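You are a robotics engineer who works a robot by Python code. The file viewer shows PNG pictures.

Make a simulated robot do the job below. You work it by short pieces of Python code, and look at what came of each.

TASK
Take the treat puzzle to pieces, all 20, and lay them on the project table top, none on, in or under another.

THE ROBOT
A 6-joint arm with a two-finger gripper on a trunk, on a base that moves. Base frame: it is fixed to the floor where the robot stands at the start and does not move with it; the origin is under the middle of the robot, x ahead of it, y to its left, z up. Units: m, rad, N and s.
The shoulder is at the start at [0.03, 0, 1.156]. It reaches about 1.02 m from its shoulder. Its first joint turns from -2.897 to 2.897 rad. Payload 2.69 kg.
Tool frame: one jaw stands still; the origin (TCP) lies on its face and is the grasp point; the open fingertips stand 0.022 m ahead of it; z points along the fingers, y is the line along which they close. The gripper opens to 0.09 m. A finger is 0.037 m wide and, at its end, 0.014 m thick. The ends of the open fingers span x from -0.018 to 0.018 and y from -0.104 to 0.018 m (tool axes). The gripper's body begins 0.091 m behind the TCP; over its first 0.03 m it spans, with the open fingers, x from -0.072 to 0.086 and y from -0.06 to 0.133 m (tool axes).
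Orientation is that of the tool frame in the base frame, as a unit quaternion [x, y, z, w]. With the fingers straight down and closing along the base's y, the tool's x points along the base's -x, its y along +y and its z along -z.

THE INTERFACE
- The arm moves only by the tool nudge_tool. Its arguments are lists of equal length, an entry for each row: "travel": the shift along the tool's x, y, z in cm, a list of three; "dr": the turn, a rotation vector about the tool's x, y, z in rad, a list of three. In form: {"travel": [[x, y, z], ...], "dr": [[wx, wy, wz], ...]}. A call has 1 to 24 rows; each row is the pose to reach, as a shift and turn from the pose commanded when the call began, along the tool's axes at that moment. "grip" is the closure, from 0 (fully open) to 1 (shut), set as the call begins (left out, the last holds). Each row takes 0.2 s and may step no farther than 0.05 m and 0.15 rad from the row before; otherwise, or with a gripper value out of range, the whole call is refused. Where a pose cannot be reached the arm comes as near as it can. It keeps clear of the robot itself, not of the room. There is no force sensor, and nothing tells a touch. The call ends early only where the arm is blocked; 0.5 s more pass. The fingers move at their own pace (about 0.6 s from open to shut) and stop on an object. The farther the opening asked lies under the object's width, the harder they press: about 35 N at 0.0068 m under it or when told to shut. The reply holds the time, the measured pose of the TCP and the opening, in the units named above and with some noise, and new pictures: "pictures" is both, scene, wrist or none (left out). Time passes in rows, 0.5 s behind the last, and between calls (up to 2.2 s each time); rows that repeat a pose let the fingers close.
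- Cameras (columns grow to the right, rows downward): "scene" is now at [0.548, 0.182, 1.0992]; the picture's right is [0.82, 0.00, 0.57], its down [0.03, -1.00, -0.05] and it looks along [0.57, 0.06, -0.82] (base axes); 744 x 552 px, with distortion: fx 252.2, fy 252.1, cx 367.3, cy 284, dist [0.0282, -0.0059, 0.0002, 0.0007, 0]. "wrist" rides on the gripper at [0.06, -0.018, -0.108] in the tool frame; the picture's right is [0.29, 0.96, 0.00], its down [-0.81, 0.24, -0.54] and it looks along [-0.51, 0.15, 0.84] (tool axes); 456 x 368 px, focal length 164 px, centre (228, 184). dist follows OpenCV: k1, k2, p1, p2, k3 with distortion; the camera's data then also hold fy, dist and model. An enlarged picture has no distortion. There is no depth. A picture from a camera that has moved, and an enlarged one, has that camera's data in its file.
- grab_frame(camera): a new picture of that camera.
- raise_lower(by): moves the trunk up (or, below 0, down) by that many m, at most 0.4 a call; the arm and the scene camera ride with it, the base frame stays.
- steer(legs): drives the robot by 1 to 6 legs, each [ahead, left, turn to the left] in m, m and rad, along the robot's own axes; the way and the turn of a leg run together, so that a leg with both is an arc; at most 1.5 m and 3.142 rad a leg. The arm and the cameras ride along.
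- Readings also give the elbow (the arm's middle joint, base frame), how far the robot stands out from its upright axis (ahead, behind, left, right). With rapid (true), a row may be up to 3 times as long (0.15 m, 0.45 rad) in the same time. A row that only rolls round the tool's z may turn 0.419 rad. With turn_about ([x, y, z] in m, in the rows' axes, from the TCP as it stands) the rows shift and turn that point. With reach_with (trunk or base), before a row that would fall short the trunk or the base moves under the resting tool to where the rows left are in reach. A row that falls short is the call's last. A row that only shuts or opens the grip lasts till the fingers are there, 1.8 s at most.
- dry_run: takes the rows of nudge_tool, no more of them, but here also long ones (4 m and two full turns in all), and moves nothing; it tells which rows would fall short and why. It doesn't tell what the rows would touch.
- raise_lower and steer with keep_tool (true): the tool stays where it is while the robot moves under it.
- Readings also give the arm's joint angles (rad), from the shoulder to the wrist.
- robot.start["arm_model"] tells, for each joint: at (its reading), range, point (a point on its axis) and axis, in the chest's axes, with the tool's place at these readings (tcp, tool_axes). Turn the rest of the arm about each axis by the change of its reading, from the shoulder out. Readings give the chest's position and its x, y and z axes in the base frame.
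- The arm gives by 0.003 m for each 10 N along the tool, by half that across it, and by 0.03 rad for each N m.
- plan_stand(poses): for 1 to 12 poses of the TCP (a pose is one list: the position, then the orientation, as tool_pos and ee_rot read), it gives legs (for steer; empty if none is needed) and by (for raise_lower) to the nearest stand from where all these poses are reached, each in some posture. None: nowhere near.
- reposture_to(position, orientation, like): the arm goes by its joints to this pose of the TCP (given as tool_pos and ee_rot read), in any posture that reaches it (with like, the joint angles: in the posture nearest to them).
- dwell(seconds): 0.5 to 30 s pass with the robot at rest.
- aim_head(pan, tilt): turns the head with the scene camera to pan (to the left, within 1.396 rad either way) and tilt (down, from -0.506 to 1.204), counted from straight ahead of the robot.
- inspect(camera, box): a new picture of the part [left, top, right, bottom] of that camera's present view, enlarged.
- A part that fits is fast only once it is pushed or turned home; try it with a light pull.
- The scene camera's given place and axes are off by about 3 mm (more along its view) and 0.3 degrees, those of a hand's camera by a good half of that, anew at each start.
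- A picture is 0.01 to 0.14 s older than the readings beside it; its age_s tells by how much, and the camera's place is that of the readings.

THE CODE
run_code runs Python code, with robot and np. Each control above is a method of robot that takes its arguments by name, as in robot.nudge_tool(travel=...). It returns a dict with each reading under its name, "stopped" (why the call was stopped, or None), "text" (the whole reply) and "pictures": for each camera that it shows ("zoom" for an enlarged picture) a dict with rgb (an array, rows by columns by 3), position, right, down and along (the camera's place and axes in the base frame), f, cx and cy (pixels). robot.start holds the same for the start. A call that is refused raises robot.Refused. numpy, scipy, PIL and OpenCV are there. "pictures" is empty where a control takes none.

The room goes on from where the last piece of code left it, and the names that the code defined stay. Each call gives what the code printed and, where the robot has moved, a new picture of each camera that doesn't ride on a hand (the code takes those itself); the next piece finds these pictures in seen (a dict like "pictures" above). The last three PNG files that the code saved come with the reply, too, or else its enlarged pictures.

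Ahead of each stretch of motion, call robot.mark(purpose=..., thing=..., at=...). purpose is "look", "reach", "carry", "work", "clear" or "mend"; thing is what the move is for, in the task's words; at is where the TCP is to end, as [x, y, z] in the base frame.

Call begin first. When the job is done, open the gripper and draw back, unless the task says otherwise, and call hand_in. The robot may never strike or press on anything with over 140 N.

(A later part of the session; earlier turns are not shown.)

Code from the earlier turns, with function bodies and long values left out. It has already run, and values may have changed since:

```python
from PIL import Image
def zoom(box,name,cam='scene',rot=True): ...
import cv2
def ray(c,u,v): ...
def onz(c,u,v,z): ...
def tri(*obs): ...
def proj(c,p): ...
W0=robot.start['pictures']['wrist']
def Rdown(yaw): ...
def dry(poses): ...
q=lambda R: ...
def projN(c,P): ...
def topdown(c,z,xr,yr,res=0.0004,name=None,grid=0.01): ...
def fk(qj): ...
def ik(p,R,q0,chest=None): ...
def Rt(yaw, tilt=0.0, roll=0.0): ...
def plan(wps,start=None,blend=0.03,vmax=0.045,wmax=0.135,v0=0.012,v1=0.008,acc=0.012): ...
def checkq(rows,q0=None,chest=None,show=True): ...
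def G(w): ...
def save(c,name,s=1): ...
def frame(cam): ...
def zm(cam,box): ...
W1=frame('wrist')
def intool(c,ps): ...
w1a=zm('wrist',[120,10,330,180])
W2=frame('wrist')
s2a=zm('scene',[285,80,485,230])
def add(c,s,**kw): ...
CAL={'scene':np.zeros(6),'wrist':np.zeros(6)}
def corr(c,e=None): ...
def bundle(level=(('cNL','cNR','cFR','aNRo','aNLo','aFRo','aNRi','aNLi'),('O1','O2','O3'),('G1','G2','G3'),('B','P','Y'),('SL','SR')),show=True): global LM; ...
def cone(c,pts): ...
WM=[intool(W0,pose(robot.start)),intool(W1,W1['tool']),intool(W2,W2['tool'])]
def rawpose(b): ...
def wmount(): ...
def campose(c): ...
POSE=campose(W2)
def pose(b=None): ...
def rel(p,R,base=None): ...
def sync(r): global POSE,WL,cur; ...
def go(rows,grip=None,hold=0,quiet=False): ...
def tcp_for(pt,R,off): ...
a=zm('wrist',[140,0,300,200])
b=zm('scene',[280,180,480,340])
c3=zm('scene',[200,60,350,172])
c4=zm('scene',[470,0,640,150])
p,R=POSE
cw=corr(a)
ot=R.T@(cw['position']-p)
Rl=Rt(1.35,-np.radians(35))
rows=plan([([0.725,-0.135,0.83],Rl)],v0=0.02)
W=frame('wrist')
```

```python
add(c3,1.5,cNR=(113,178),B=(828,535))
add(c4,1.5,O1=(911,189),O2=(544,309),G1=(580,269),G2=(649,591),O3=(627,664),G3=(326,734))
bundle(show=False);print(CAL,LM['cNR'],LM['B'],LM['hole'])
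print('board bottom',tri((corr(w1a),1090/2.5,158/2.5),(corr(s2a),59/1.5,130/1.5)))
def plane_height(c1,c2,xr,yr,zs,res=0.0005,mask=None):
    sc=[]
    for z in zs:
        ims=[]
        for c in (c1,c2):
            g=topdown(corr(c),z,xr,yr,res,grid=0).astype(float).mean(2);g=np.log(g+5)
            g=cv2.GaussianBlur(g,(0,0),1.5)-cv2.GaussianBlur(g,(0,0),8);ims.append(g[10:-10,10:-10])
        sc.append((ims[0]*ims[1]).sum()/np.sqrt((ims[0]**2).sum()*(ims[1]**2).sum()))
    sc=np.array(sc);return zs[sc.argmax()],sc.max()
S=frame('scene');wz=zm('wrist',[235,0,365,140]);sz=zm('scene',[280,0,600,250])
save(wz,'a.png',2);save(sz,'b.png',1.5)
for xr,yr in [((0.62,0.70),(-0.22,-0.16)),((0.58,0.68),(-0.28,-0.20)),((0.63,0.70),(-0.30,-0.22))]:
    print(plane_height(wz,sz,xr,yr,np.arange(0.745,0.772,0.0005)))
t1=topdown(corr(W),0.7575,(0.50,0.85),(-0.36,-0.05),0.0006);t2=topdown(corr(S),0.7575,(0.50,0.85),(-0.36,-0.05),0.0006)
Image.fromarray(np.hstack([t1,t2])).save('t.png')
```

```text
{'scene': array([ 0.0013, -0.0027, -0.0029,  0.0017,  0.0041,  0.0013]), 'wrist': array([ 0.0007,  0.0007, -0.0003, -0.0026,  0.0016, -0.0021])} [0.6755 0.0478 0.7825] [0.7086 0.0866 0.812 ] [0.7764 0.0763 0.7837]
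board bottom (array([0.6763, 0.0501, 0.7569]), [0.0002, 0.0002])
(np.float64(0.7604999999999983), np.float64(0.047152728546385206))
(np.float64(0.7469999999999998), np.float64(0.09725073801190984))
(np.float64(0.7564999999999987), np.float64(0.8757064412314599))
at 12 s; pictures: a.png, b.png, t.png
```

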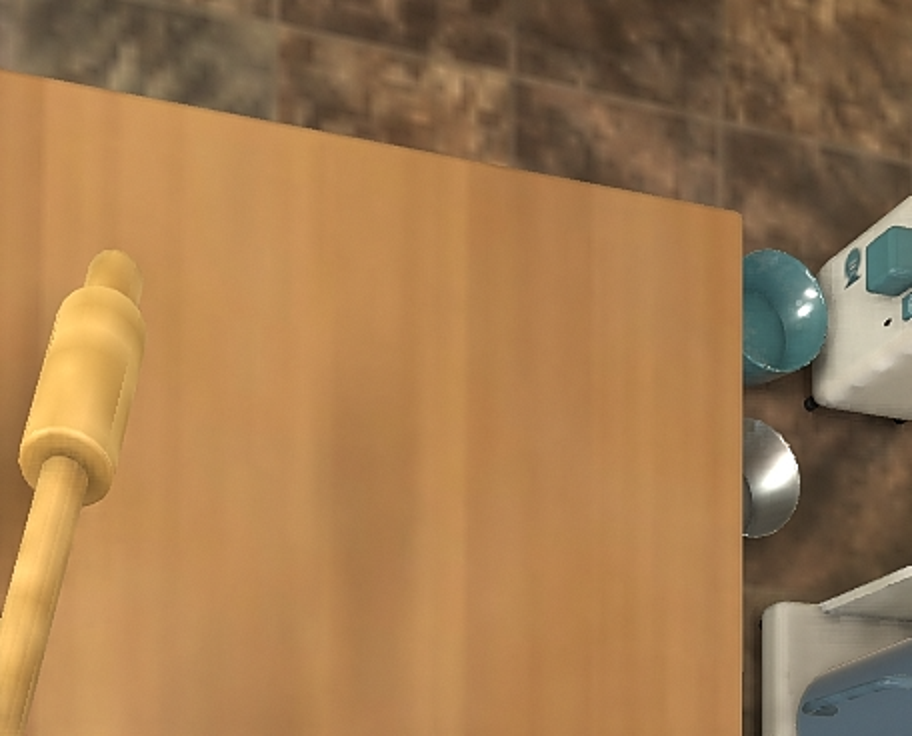

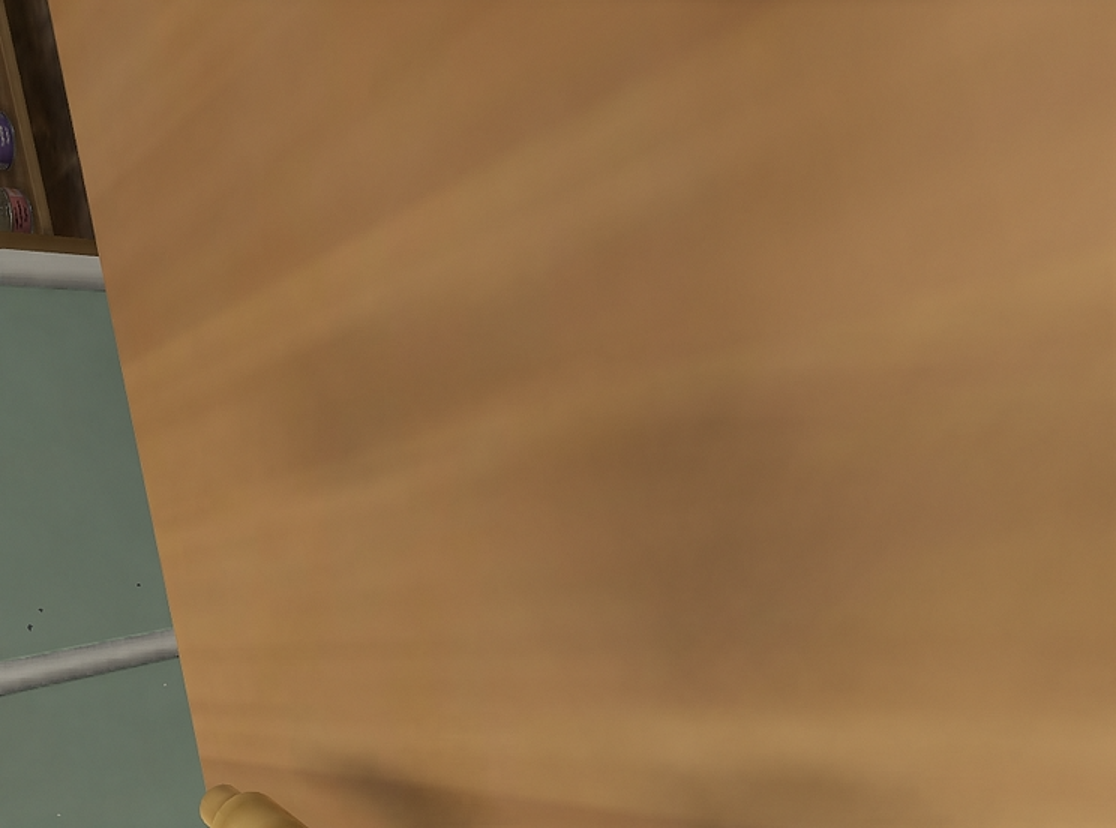

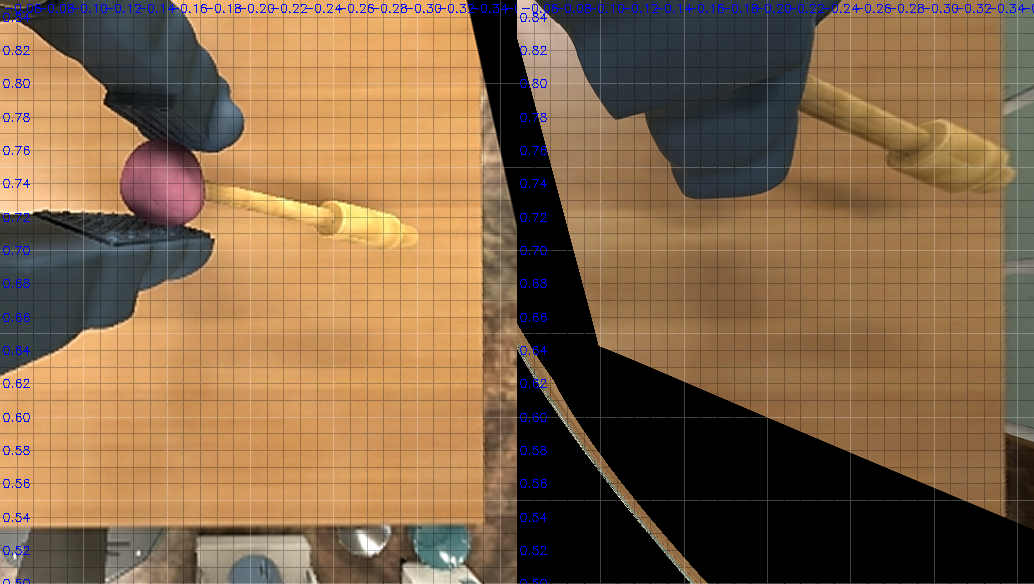

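```python
ZT=0.757
def sideview(c,x=0.0185,yr=(-0.11,0.03),zr=(-0.07,0.045),res=0.00025):
    p,R=c['tool'];ys=np.arange(*yr,res);zs=np.arange(*zr,res);Z,Y=np.meshgrid(zs,ys,indexing='ij')
    P=np.stack([np.full_like(Z,x),Y,Z],-1)@R.T+p
    uv=(projN(corr(c),P)-0.5).astype(np.float32);im=cv2.remap(c['rgb'],uv[...,0],uv[...,1],cv2.INTER_CUBIC)
    im=(255*(im/255.)**0.6).astype(np.uint8);ov=im.copy()
    for y in np.arange(-0.1,0.03,0.01):
        j=int(round((y-yr[0])/res));cv2.line(ov,(j,0),(j,im.shape[0]),(255,0,0) if abs(y)<1e-6 else (255,255,255),1);cv2.putText(ov,'%d'%round(y*1000),(j+1,10),0,0.35,(255,255,0),1)
    for z in np.arange(-0.06,0.045,0.01):
        i=int(round((z-zr[0])/res));cv2.line(ov,(0,i),(im.shape[1],i),(255,0,0) if abs(z)<1e-6 else (255,255,255),1);cv2.putText(ov,'%d'%round(z*1000),(0,i-1),0,0.35,(255,255,0),1)
    return cv2.addWeighted(im,0.55,ov,0.45,0)
for c in (W0,W1,W2): c['tool']=campose(c)
wf=zm('wrist',[100,110,290,260])
Image.fromarray(np.vstack([np.hstack([sideview(W0),sideview(W2)]),np.hstack([sideview(wf),sideview(wf,0.014)])])).save('t.png')
sf=zm('scene',[380,240,560,400]);save(sf,'b.png',1.5)
save(wf,'a.png',2)
```

```text
at 12 s; pictures: t.png, b.png, a.png
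```

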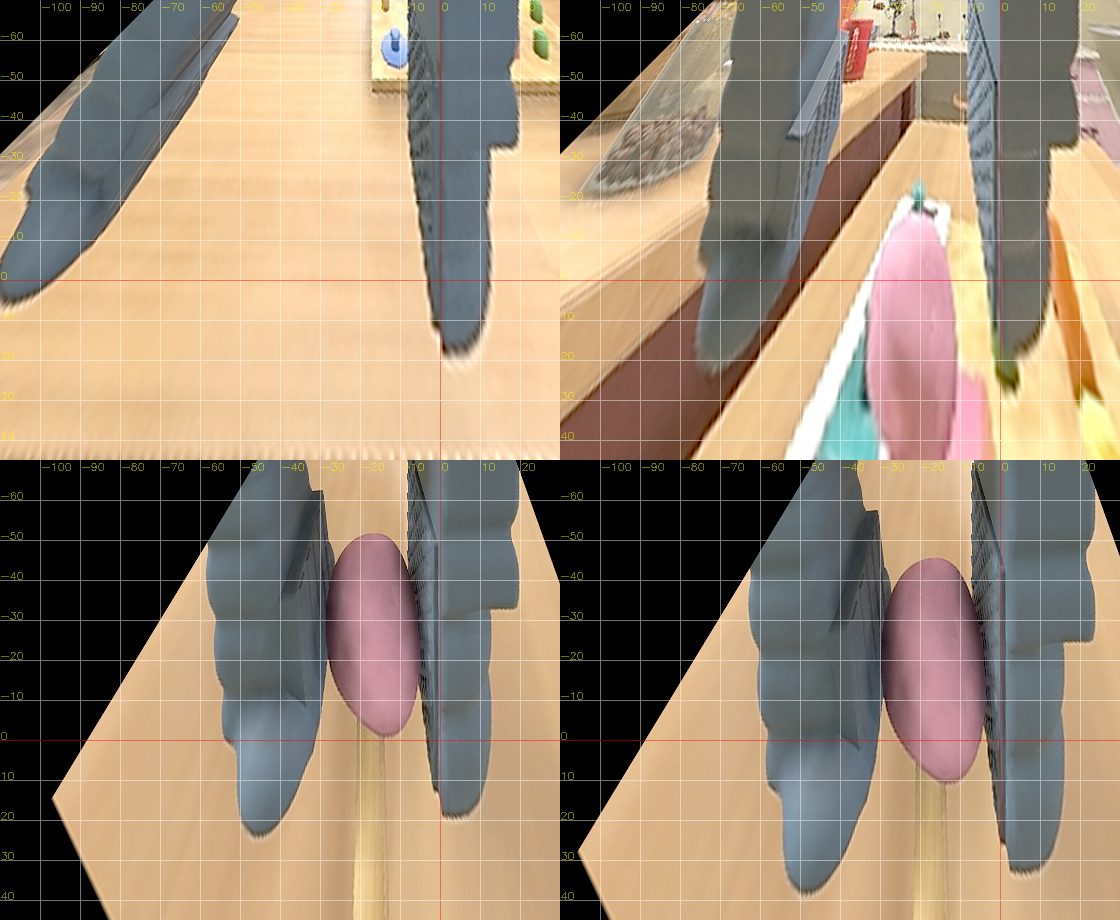

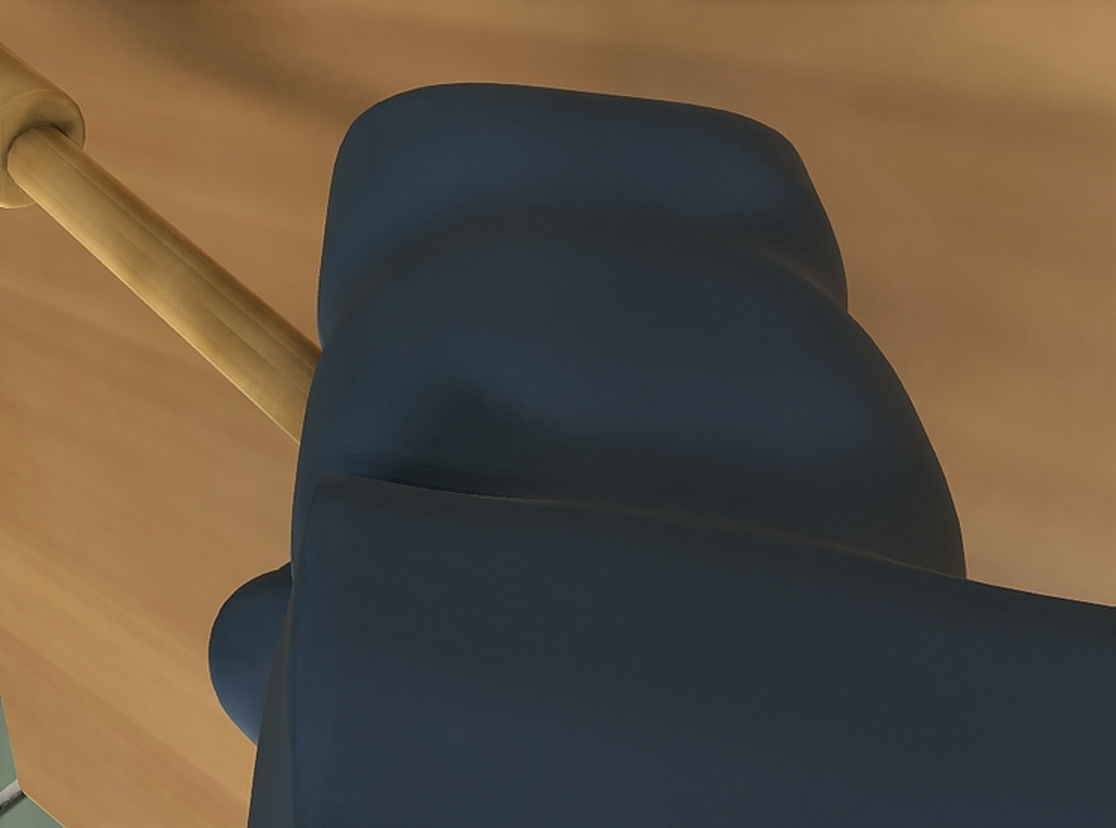

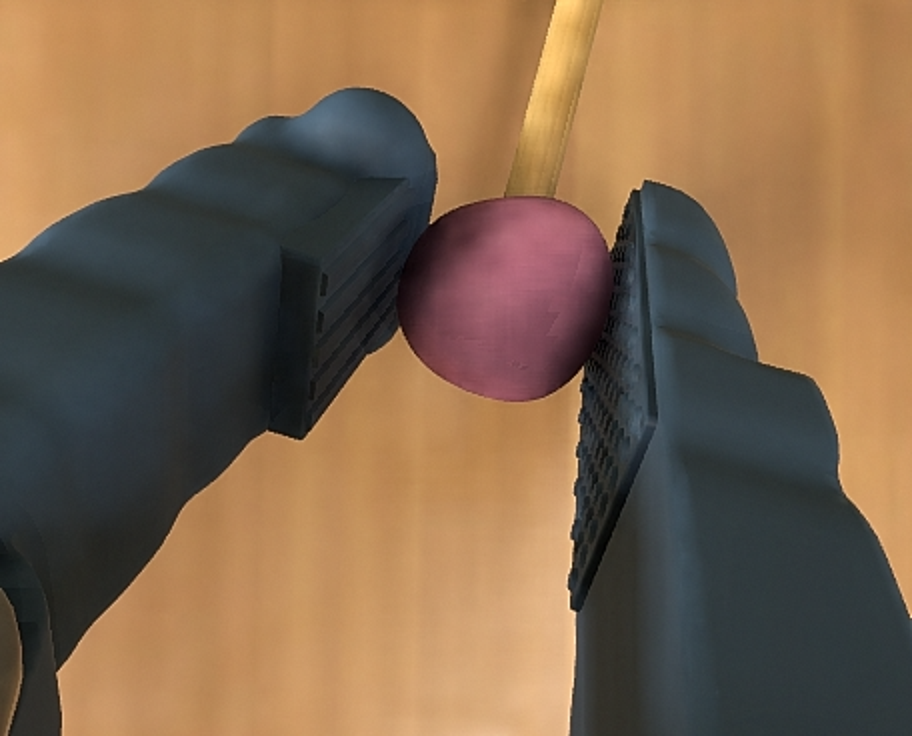

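```python
C=[cone(sf,np.array([(262,575),(245,585),(218,615),(209,657),(220,705),(252,742)])/1.5),cone(wf,np.array([(305,113),(330,94),(358,88),(390,97),(420,125),(436,160)])/2)]
A=sum(np.eye(3)-np.outer(d,d) for o,d,a in C);b=sum((np.eye(3)-np.outer(d,d))@o for o,d,a in C)
x=np.linalg.solve(A,b);p,R=POSE;print(R.T@(x-p),[(np.linalg.norm(x-o)*np.sin(a),np.linalg.norm(np.cross(x-o,d))) for o,d,a in C])
cs=corr(sf);ot=R.T@(cs['position']-p);print(ot)
for u,v in [(350,125),(400,92),(470,83),(600,97),(730,112),(790,140),(320,300),(846,300),(292,560),(965,570)]:
    d=R.T@ray(cs,u/1.5,v/1.5)[1];print((u,v),[(ot+d*(y-ot[1])/d[1]).round(4) for y in (0.0,0.004,0.008)])
print(len(WM),wmount()[0],np.std([w[0] for w in WM],0),np.mean([w[0] for w in WM],0))
```

```text
[ 0.014  -0.042   0.0069] [(np.float64(0.008819037344646376), np.float64(0.0012647718223381032)), (np.float64(0.010404472845270345), np.float64(0.001264771822338075))]
[ 0.0207  0.0649 -0.0783]
(350, 125) [array([0.0175, 0.    , 0.04  ]), array([0.0177, 0.004 , 0.0327]), array([0.0179, 0.008 , 0.0254])]
(400, 92) [array([0.0128, 0.    , 0.0484]), array([0.0133, 0.004 , 0.0406]), array([0.0138, 0.008 , 0.0328])]
(470, 83) [array([0.0057, 0.    , 0.0523]), array([0.0066, 0.004 , 0.0442]), array([0.0075, 0.008 , 0.0362])]
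(600, 97) [array([-0.0073,  0.    ,  0.0524]), array([-0.0056,  0.004 ,  0.0444]), array([-0.0039,  0.008 ,  0.0363])]
(730, 112) [array([-0.0198,  0.    ,  0.0523]), array([-0.0173,  0.004 ,  0.0443]), array([-0.0148,  0.008 ,  0.0362])]
(790, 140) [array([-0.0245,  0.    ,  0.0477]), array([-0.0217,  0.004 ,  0.04  ]), array([-0.0189,  0.008 ,  0.0322])]
(320, 300) [array([0.0185, 0.    , 0.0101]), array([0.0186, 0.004 , 0.0046]), array([ 0.0188,  0.008 , -0.0008])]
(846, 300) [array([-0.0232,  0.    ,  0.0207]), array([-0.0205,  0.004 ,  0.0146]), array([-0.0178,  0.008 ,  0.0085])]
(292, 560) [array([ 0.0184,  0.    , -0.0183]), array([ 0.0185,  0.004 , -0.022 ]), array([ 0.0187,  0.008 , -0.0257])]
(965, 570) [array([-0.0234,  0.    , -0.0086]), array([-0.0206,  0.004 , -0.0129]), array([-0.0179,  0.008 , -0.0172])]
7 [ 0.0605 -0.0185 -0.1085] [0.0005 0.0005 0.0004] [ 0.0608 -0.0185 -0.1085]
at 12 s; pictures: none, as the robot has not moved
```

```python
p,R=POSE
go(plan([([p[0],p[1],ZT+0.029],Rl)],v1=0.004,acc=0.008))
a=zm('wrist',[140,30,300,220]);save(a,'a.png',2)
robot.mark(purpose='clear',thing='lollipop piece of the treat puzzle',at=[0.70,-0.10,0.86])
go([POSE,POSE],grip=G(0.040))
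b=zm('wrist',[140,30,300,220]);save(b,'b.png',2)
```

```text
t 13.5 n 4 pos [ 0.7251 -0.1343  0.7864] err mm [-1.9  1.8  0.4] rot err [-0.005  0.001  0.009] w 0.0299 stopped None
t 14.2 n 2 pos [ 0.7248 -0.1341  0.7863] err mm [-0.3  0.2 -0. ] rot err [-0.     0.001 -0.009] w 0.0404 stopped None
at 14 s; pictures: scene, a.png, b.png
```

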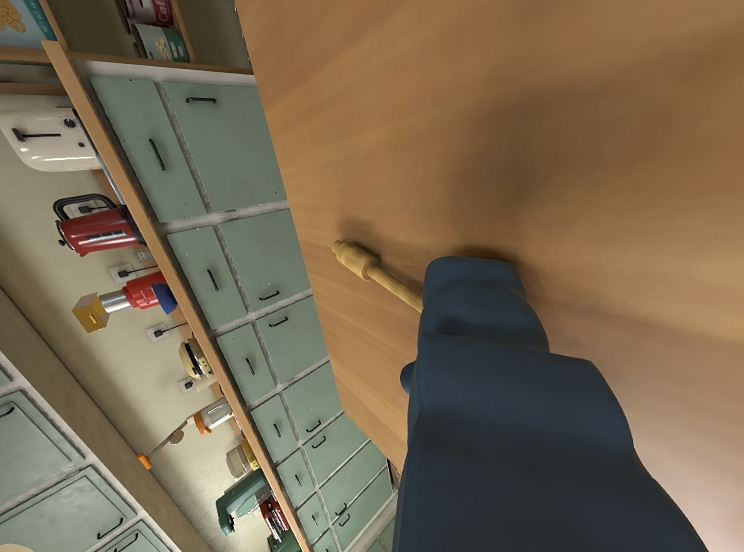

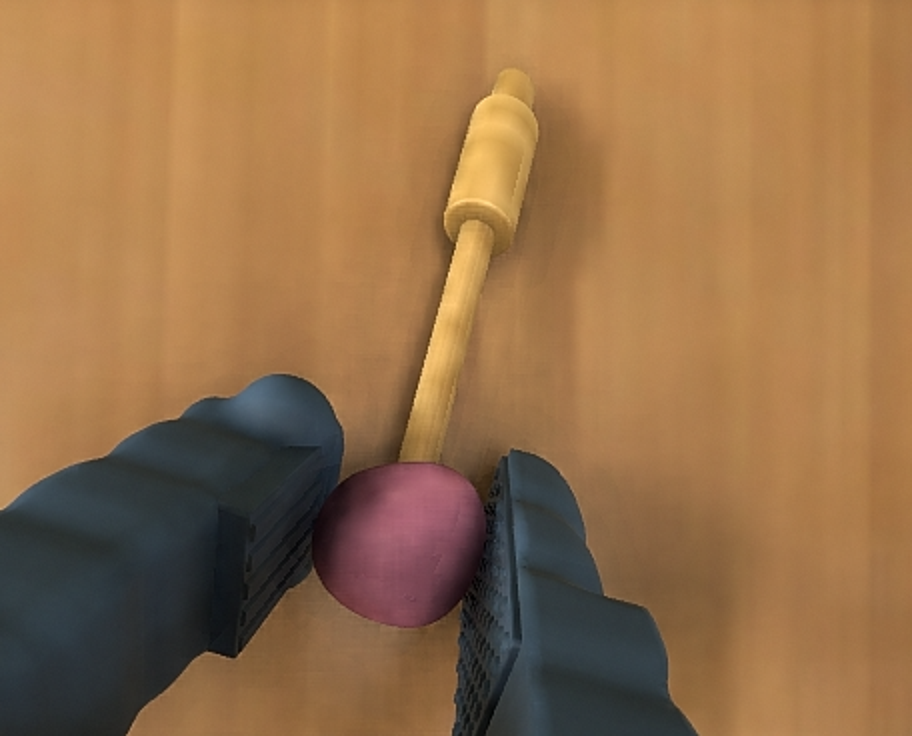

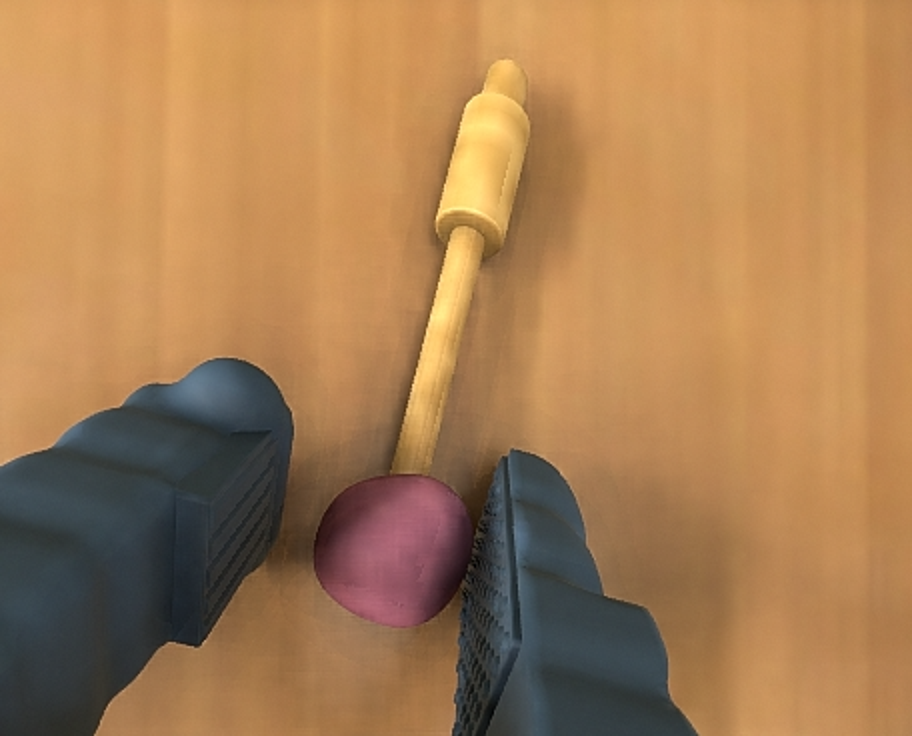

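```python
RV=Rt(np.pi/2)
p,R=POSE
hov=tcp_for(LM['B'],RV,[0,-0.012,0.045])
rows=plan([(p+[0,0.012,0.06]+R[:,1]*0.003,R),(hov+[0,-0.02,0.02],RV),(hov,RV)],blend=[0.03,0.02],v0=0.008);checkq(rows)
robot.mark(purpose='reach',thing='blue lid of the treat puzzle',at=tcp_for(LM['B'],RV,[0,-0.008,-0.003]).tolist())
go(rows)
W=frame('wrist');save(W,'w.png',2)
a=zm('wrist',[150,90,270,190]);save(a,'a.png',2.5)
```

```text
n 10 max step 0.132 
 min [-0.1304  1.0215  0.      0.8621 -0.6646  0.8131 -1.4528  0.    ] 
 max [-0.0044  1.3796  0.      1.2846 -0.0007  1.1594 -0.9878  0.    ] 
 end [-0.1304  1.0514  0.      1.2757 -0.0007  0.8131 -1.4401  0.    ]
t 17.3 n 10 pos [0.6963 0.0847 0.8582] err mm [-0.3 -1.9  1.2] rot err [0.001 0.004 0.001] w 0.0404 stopped None
at 17 s; pictures: scene, w.png, a.png
```

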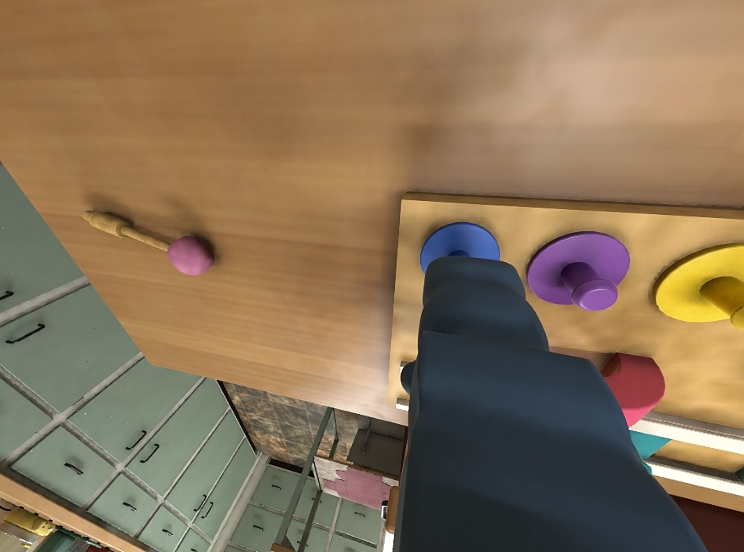

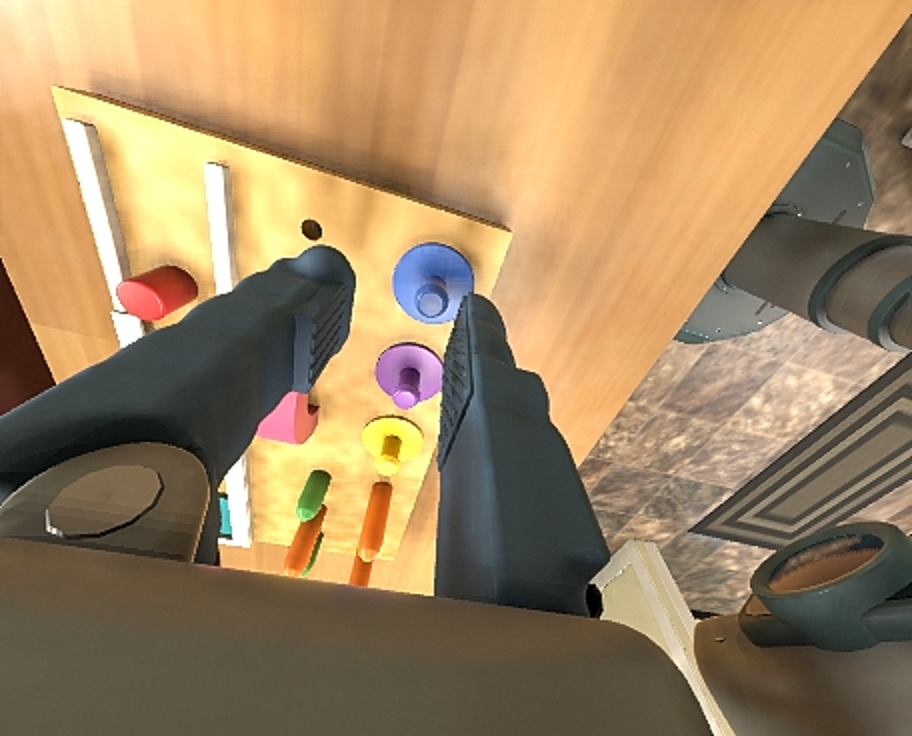

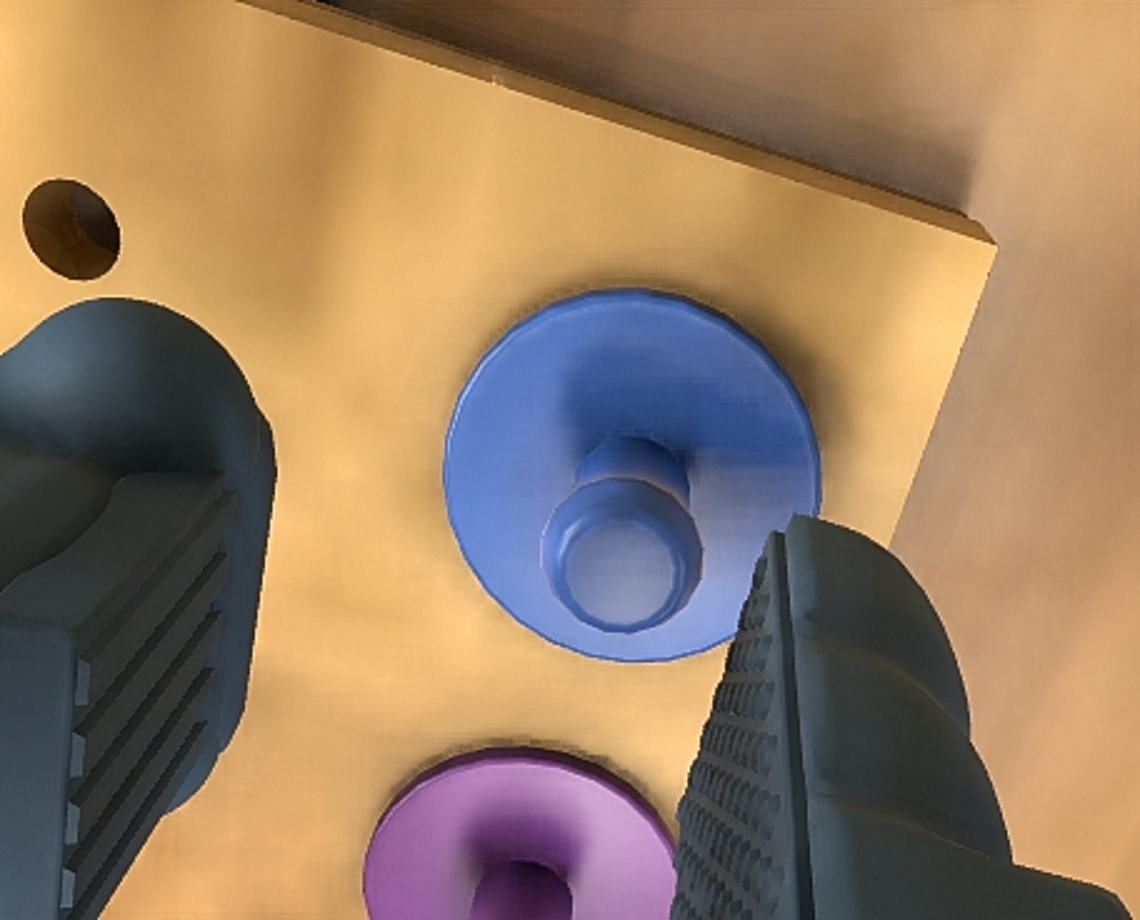

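```python
print('pred',{k:(proj(corr(a),LM[k])*2.5).round(0) for k in ('B','cNR','hole')})
add(a,2.5,B=(621,575),cNR=(997,246),hole=(72,230))
a2=zm('wrist',[20,35,130,170]);save(a2,'a.png',2.5)
a3=zm('wrist',[130,185,230,290]);save(a3,'b.png',2.5)
s3=zm('scene',[385,170,650,340]);save(s3,'c.png',1.5)
for c,s in ((a2,2.5),(a3,2.5),(s3,1.5)):
    print({k:(proj(corr(c),v)*s).round(0).tolist() for k,v in LM.items() if np.all(proj(corr(c),v)>0) and np.all(proj(corr(c),v)<c['rgb'].shape[1::-1])})
```

```text
pred {'B': array([613., 568.]), 'cNR': array([992., 246.]), 'hole': array([ 71., 227.])}
{'Rd': [481.0, 788.0], 'aFRo': [977.0, 801.0], 'aNRo': [1111.0, 836.0], 'cFR': [176.0, 47.0], 'hole': [1062.0, 543.0], 'lip': [708.0, 894.0], 'sock': [977.0, 586.0]}
{'G1': [588.0, 822.0], 'G2': [298.0, 895.0], 'G3': [317.0, 644.0], 'O2': [595.0, 823.0], 'O3': [255.0, 908.0], 'P': [767.0, 127.0], 'Y': [685.0, 427.0], 'aNLi': [386.0, 153.0], 'aNLo': [376.0, 237.0], 'cNL': [709.0, 830.0], 'rNL': [79.0, 768.0]}
{'B': [338.0, 520.0], 'P': [919.0, 585.0], 'aNLi': [982.0, 818.0], 'aNRi': [608.0, 758.0], 'aNRo': [484.0, 740.0], 'cNR': [82.0, 167.0], 'hole': [190.0, 742.0]}
at 17 s; pictures: a.png, b.png, c.png
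```

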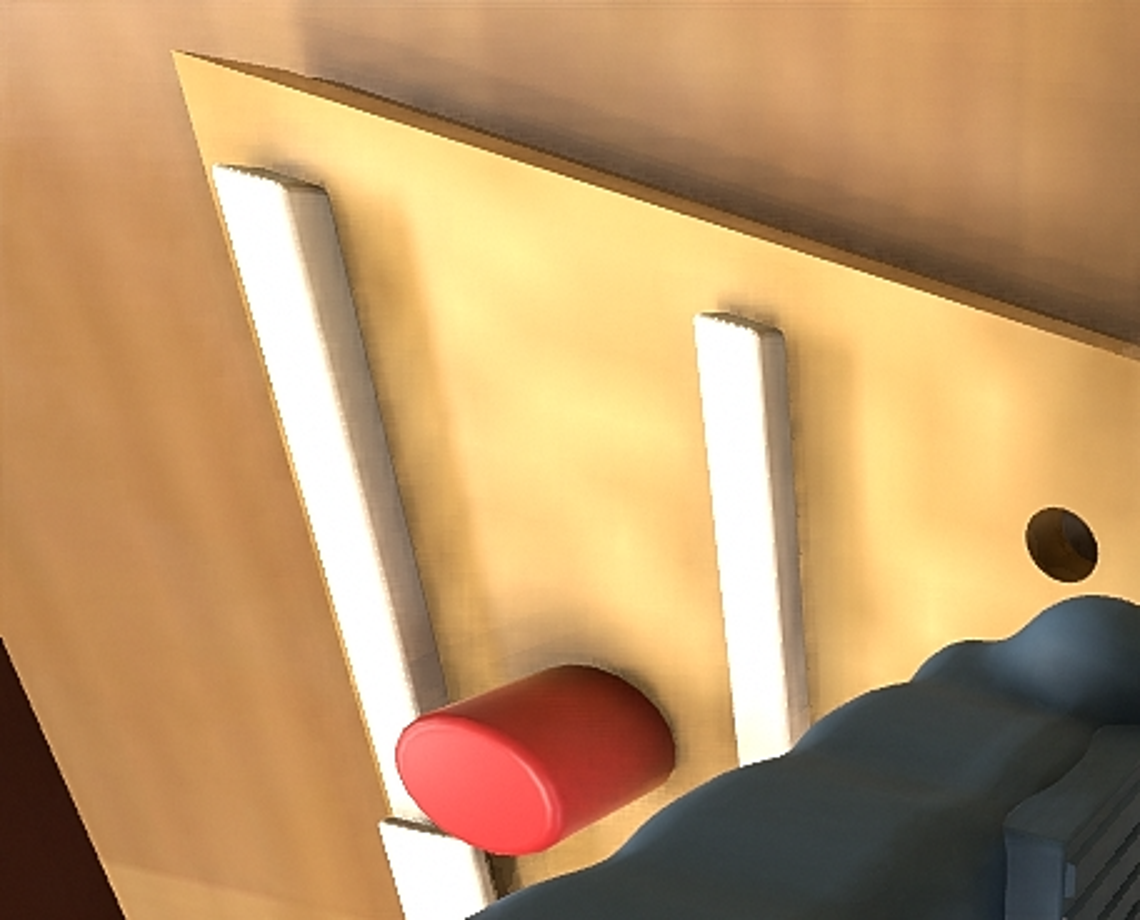

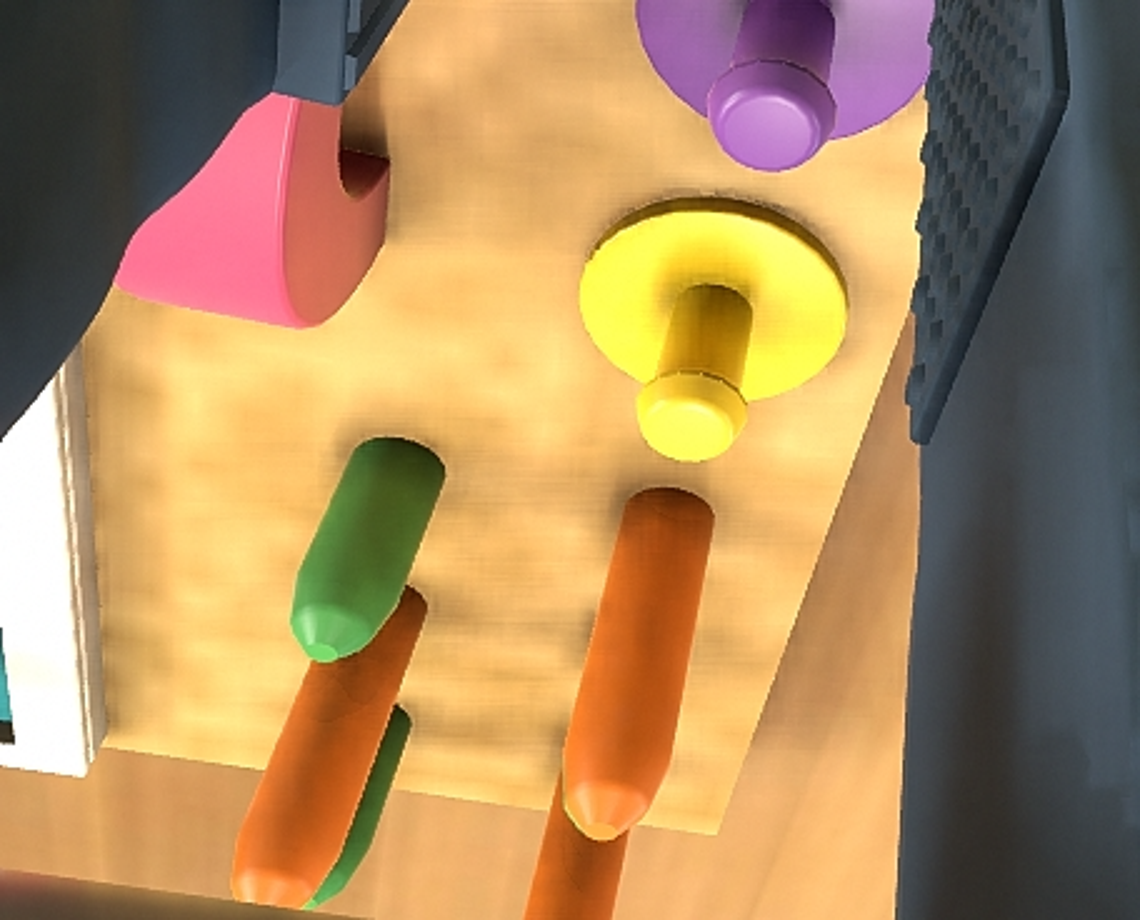

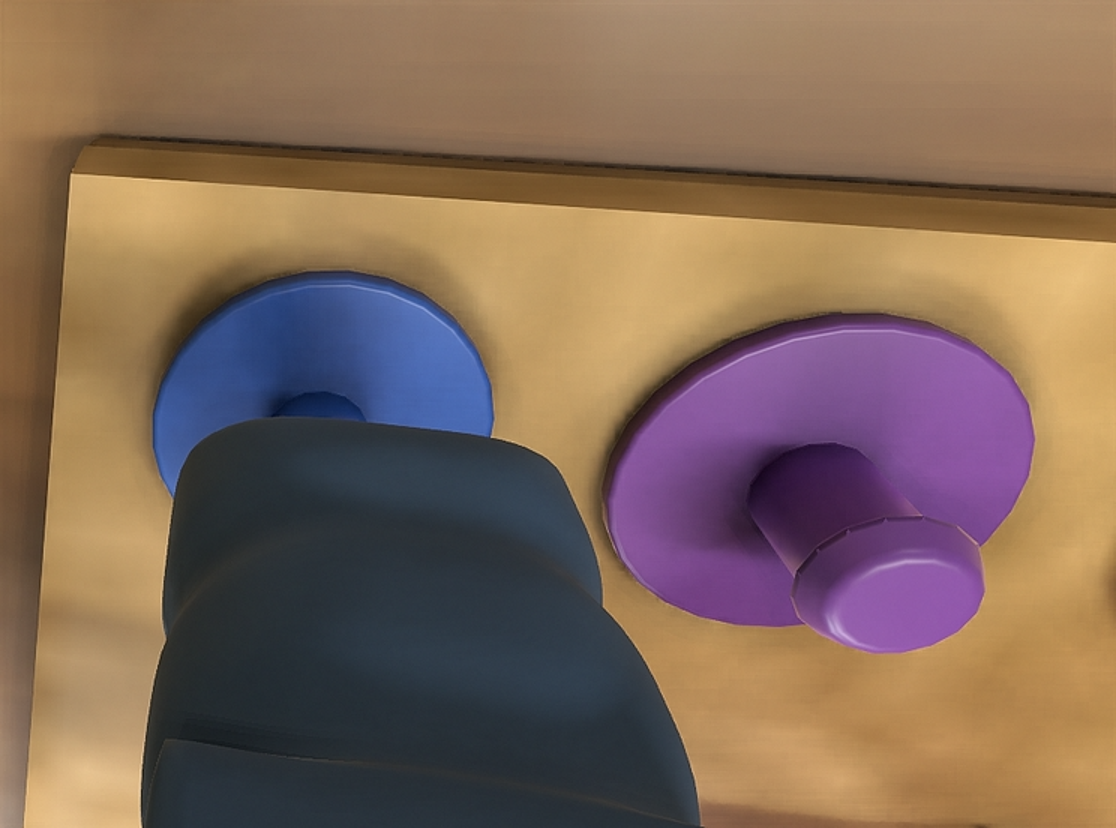

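```python
add(a2,2.5,cFR=(172,50),Rd=(475,787),hole=(1062,544))
add(a3,2.5,P=(772,132),Y=(690,432),G3=(324,653),O2=(601,832),aNLi=(389,157),cNL=(718,835),rNL=(84,777))
add(s3,1.5,cNR=(71,173),P=(907,606))
bundle(level=(('cNL','cNR','cFR','aNRo','aNLo','aFRo','aNRi','aNLi','hole'),('O1','O2','O3'),('G1','G2','G3'),('B','P','Y'),('SL','SR')))
def circ(c,pts,z,s=1):
    P=np.array([onz(corr(c),u/s,v/s,z)[:2] for u,v in pts])
    k=np.linalg.lstsq(np.c_[2*P,np.ones(len(P))],(P**2).sum(1),rcond=None)[0]
    return k[:2],np.sqrt(k[2]+k[:2]@k[:2])
cap=[(541,552),(553,510),(580,485),(612,477),(655,484),(685,510),(703,552),(692,595)]
disc=[(444,470),(470,378),(540,312),(630,290),(720,310),(790,375),(822,480),(700,652),(630,661),(520,622),(460,540)]
for z in (0.805,0.807,0.809): print('cap',z,circ(a,cap,z,2.5))
for z in (0.784,0.786,0.788): print('disc',z,circ(a,disc,z,2.5))
print('stem',circ(a,[(577,478),(590,450),(632,436),(675,452),(689,490)],0.786,2.5))
pc=[(793,595),(800,570),(850,532),(890,518),(925,517),(962,528),(980,548)]
for z in (0.805,0.807,0.809): print('pcap',z,circ(s3,pc,z,1.5),circ(a3,[(708,115),(715,85),(735,65),(770,59),(810,72),(830,92),(836,115)],z,2.5))
pd=[(609,510),(630,440),(720,365),(850,330),(930,335),(1000,370),(1034,440),(1020,500),(780,625),(700,615),(640,580)]
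for z in (0.784,0.786,0.788): print('pdisc',z,circ(s3,pd,z,1.5))
```

```text
{'scene': array([ 0.0024, -0.0021, -0.0032,  0.0022,  0.0047,  0.0009]), 'wrist': array([-0.0001,  0.0013, -0.0001, -0.0039,  0.0021, -0.0004])} [0.0004 0.0005 0.0003 0.0013 0.0011 0.001  0.0006 0.0006 0.0004 0.0014 0.0015 0.0013]
rms 1.0720042907564749
[('B', 'scene', array([ 4.4, -0.4])), ('P', 'scene', array([1.6, 3.1])), ('aFRo', 'wrist', array([-7.1, -1.9])), ('P', 'scene', array([0.7, 3.1])), ('Rd', 'scene', array([-1.7,  5.5])), ('P', 'scene', array([ 0.4, -4.4]))]
B [0.7088 0.0866 0.8141] [0.3672 0.3138 0.6574]
G1 [0.7051 0.3169 0.8226] [0.3886 0.6158 0.6769]
G2 [0.7568 0.3613 0.8227] [0.4418 0.7297 0.6879]
G3 [0.7575 0.2731 0.8225] [0.4099 0.5906 0.6697]
O1 [0.7049 0.361  0.8446] [0.3935 0.6713 0.6308]
O2 [0.7053 0.2726 0.8447] [0.3513 0.5418 0.6034]
O3 [0.7572 0.3168 0.8447] [0.4197 0.6614 0.6316]
P [0.7078 0.1492 0.8138] [0.3709 0.3454 0.6342]
Rd [0.8469 0.1279 0.8118] [0.6436 0.4332 0.7591]
SL [0.8446 0.3445 0.8158] [0.6836 0.8691 0.795 ]
SR [0.8454 0.2314 0.8156] [0.624  0.5979 0.7637]
Y [0.7073 0.2114 0.8141] [0.3574 0.4538 0.6417]
aFRo [0.7879 0.1236 0.785 ] [0.5332 0.4044 0.73  ]
aNLi [0.7646 0.1955 0.7849] [0.4481 0.4752 0.7022]
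aNLo [0.7648 0.2149 0.7848] [0.4583 0.4927 0.7026]
aNRi [0.7651 0.1426 0.7847] [0.4471 0.4054 0.7043]
aNRo [0.7653 0.1236 0.7849] [0.4423 0.3536 0.6986]
cFR [0.886  0.0496 0.7846] [0.7601 0.4272 0.7108]
cNL [0.6738 0.3883 0.7846] [0.4211 0.7448 0.7131]
cNR [0.6759 0.0481 0.7846] [0.3647 0.3182 0.6695]
hole [0.7768 0.0767 0.7848] [0.4861 0.3807 0.7219]
lip [0.8281 0.1497 0.7943] [0.6044 0.4641 0.8016]
rNL [0.8132 0.3828 0.7944] [0.6203 0.9984 0.9118]
sock [0.7774 0.0771 0.8135] [0.5397 0.4011 0.7361]
[[ 0.3097  0.0498 -0.0022 -0.1222  0.6469 -0.4349]
 [-0.0087  0.168   0.097  -0.2272 -0.127   0.217 ]
 [-0.0227 -0.0229  0.0812  0.1398  0.0419  0.191 ]
 [ 0.2238 -0.4789  0.0149  0.1748  0.1925 -0.3903]
 [-0.1338  0.0641 -0.0422  0.1005  0.0111  0.2643]
 [-0.0258  0.1565 -0.1855 -0.1478 -0.0336 -0.2751]
 [-0.2829 -0.3594 -0.1149  0.4807 -0.4977  0.3801]
 [ 0.1079  0.4037  0.2815 -0.7046  0.1626  0.0998]
 [-0.1323 -0.0417 -0.1459  0.1184 -0.175  -0.0708]]
cap 0.805 (array([0.7081, 0.0888]), np.float64(0.009142553072062786))
cap 0.807 (array([0.7082, 0.088 ]), np.float64(0.009029803230485004))
cap 0.809 (array([0.7083, 0.0872]), np.float64(0.008917053388773988))
disc 0.784 (array([0.7079, 0.088 ]), np.float64(0.023543073876441063))
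disc 0.786 (array([0.708 , 0.0873]), np.float64(0.023286017103238785))
disc 0.788 (array([0.708 , 0.0866]), np.float64(0.023028960330012272))
stem (array([0.7081, 0.0877]), np.float64(0.006987624791563439))
pcap 0.805 (array([0.7118, 0.1522]), np.float64(0.009304352300929268)) (array([0.7075, 0.153 ]), np.float64(0.009064008597055015))
pcap 0.807 (array([0.7106, 0.1509]), np.float64(0.009162977190380625)) (array([0.7076, 0.1514]), np.float64(0.008952227399138066))
pcap 0.809 (array([0.7095, 0.1496]), np.float64(0.009021602079747242)) (array([0.7077, 0.1499]), np.float64(0.008840446201279913))
pdisc 0.784 (array([0.7111, 0.1512]), np.float64(0.023421578429177376))
pdisc 0.786 (array([0.7101, 0.15  ]), np.float64(0.023114664683935304))
pdisc 0.788 (array([0.7091, 0.1489]), np.float64(0.022807750938698072))
at 17 s; pictures: none, as the robot has not moved
```

```python
ZB=0.7847
print('board bottom',tri((corr(w1a),1090/2.5,158/2.5),(corr(s2a),59/1.5,130/1.5)))
ZT=0.7595
def grasp_pose(xy,z,w,R,gap=0.0004):
    return np.array([xy[0],xy[1],z])+R[:,1]*(w/2+gap)
def descend(xy,z,w,R,grip=None,clear=0.003):
    tg=grasp_pose(xy,z,w,R)
    go(plan([(tg+R[:,1]*clear-R[:,2]*0.010,R),(tg,R)],blend=0.005,v1=0.004,acc=0.008),grip=grip)
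    return tg
def close(tg,R,w,under=0.005):
    go([(tg,R)]*2,grip=G(max(0,w-under)))
def look(name='a.png',box=(150,90,290,215)):
    a=zm('wrist',box);save(a,name,2);return a
tg=descend((0.7082,0.0868),0.8118,0.0176,RV,grip=G(0.030))
a=look('a.png')
close(tg,RV,0.0176)
b=look('b.png')
```

```text
board bottom (array([0.6766, 0.0506, 0.758 ]), [0.0003, 0.0003])
t 18.4 n 4 pos [0.699  0.0865 0.8107] err mm [-0.  -0.3 -1.1] rot err [ 0.002 -0.004  0.002] w 0.0305 stopped None
t 18.9 n 2 pos [0.6991 0.0867 0.8108] err mm [ 0.1 -0.1 -1. ] rot err [ 0.001 -0.003  0.002] w 0.0148 stopped None
at 19 s; pictures: scene, a.png, b.png
```

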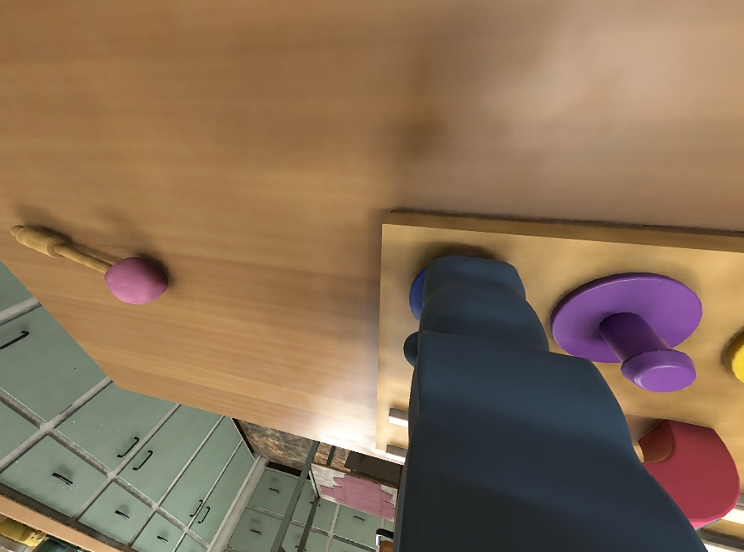

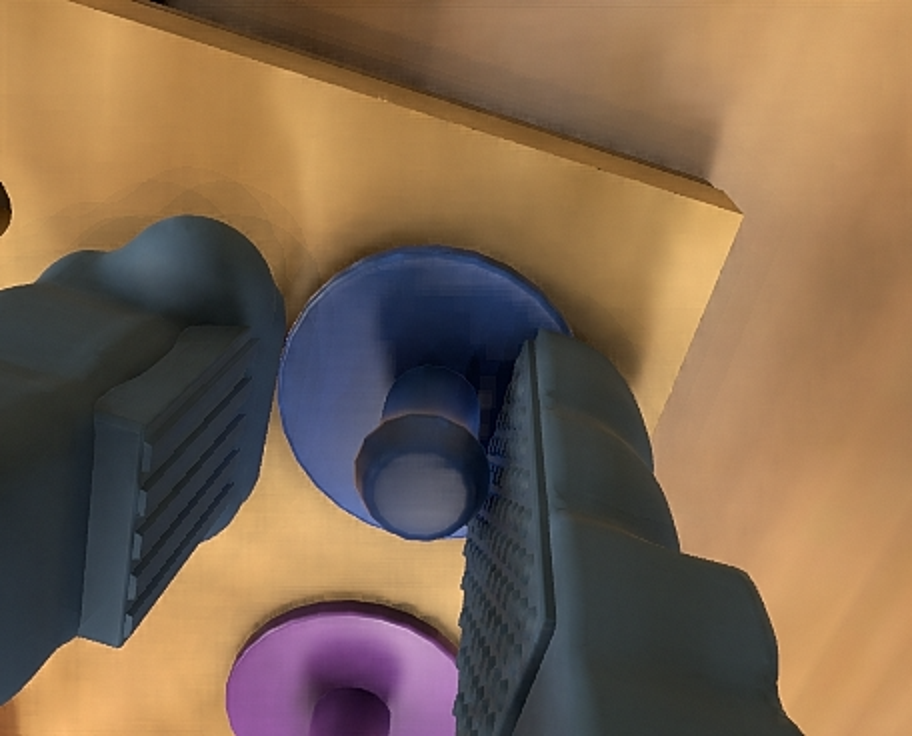

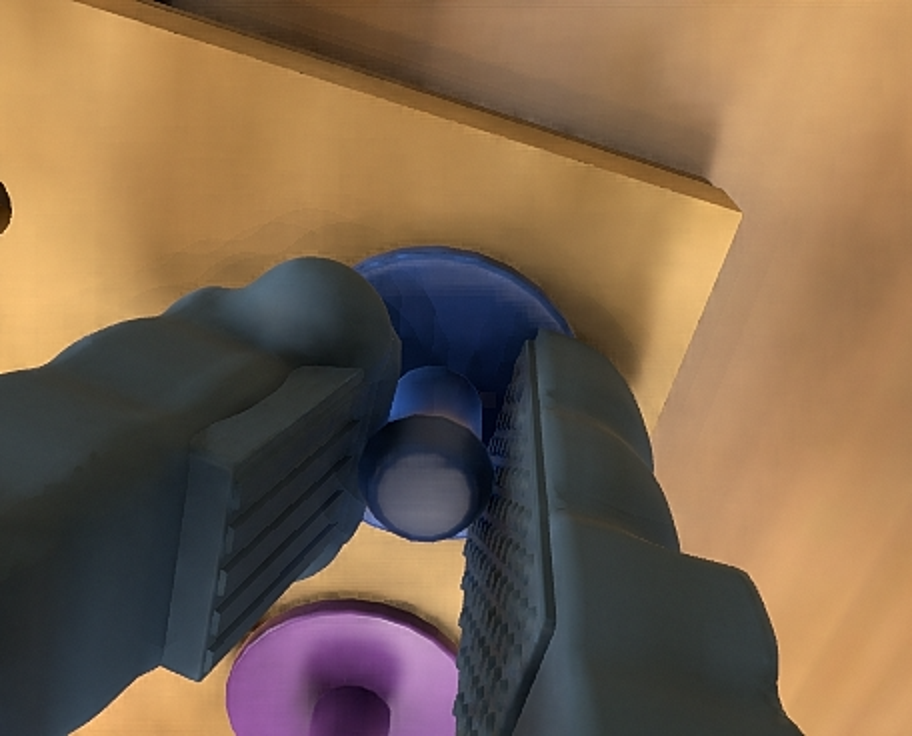

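```python
p,R=POSE;pg=p.copy()
robot.mark(purpose='carry',thing='blue lid of the treat puzzle',at=[0.70,-0.03,0.79])
go(plan([(p+[0,0,0.008],RV)],v0=0.004,v1=0.004,acc=0.004))
a=look('a.png')
print(proj(corr(a),LM['cNR'])*2)
s=zm('scene',[360,190,720,420]);save(s,'b.png',1.5)
```

```text
t 19.6 n 2 pos [0.6989 0.086  0.8198] err mm [-0.2 -0.7  1. ] rot err [ 0.    -0.002  0.002] w 0.0148 stopped None
[730.9655 202.4631]
at 20 s; pictures: scene, a.png, b.png
```

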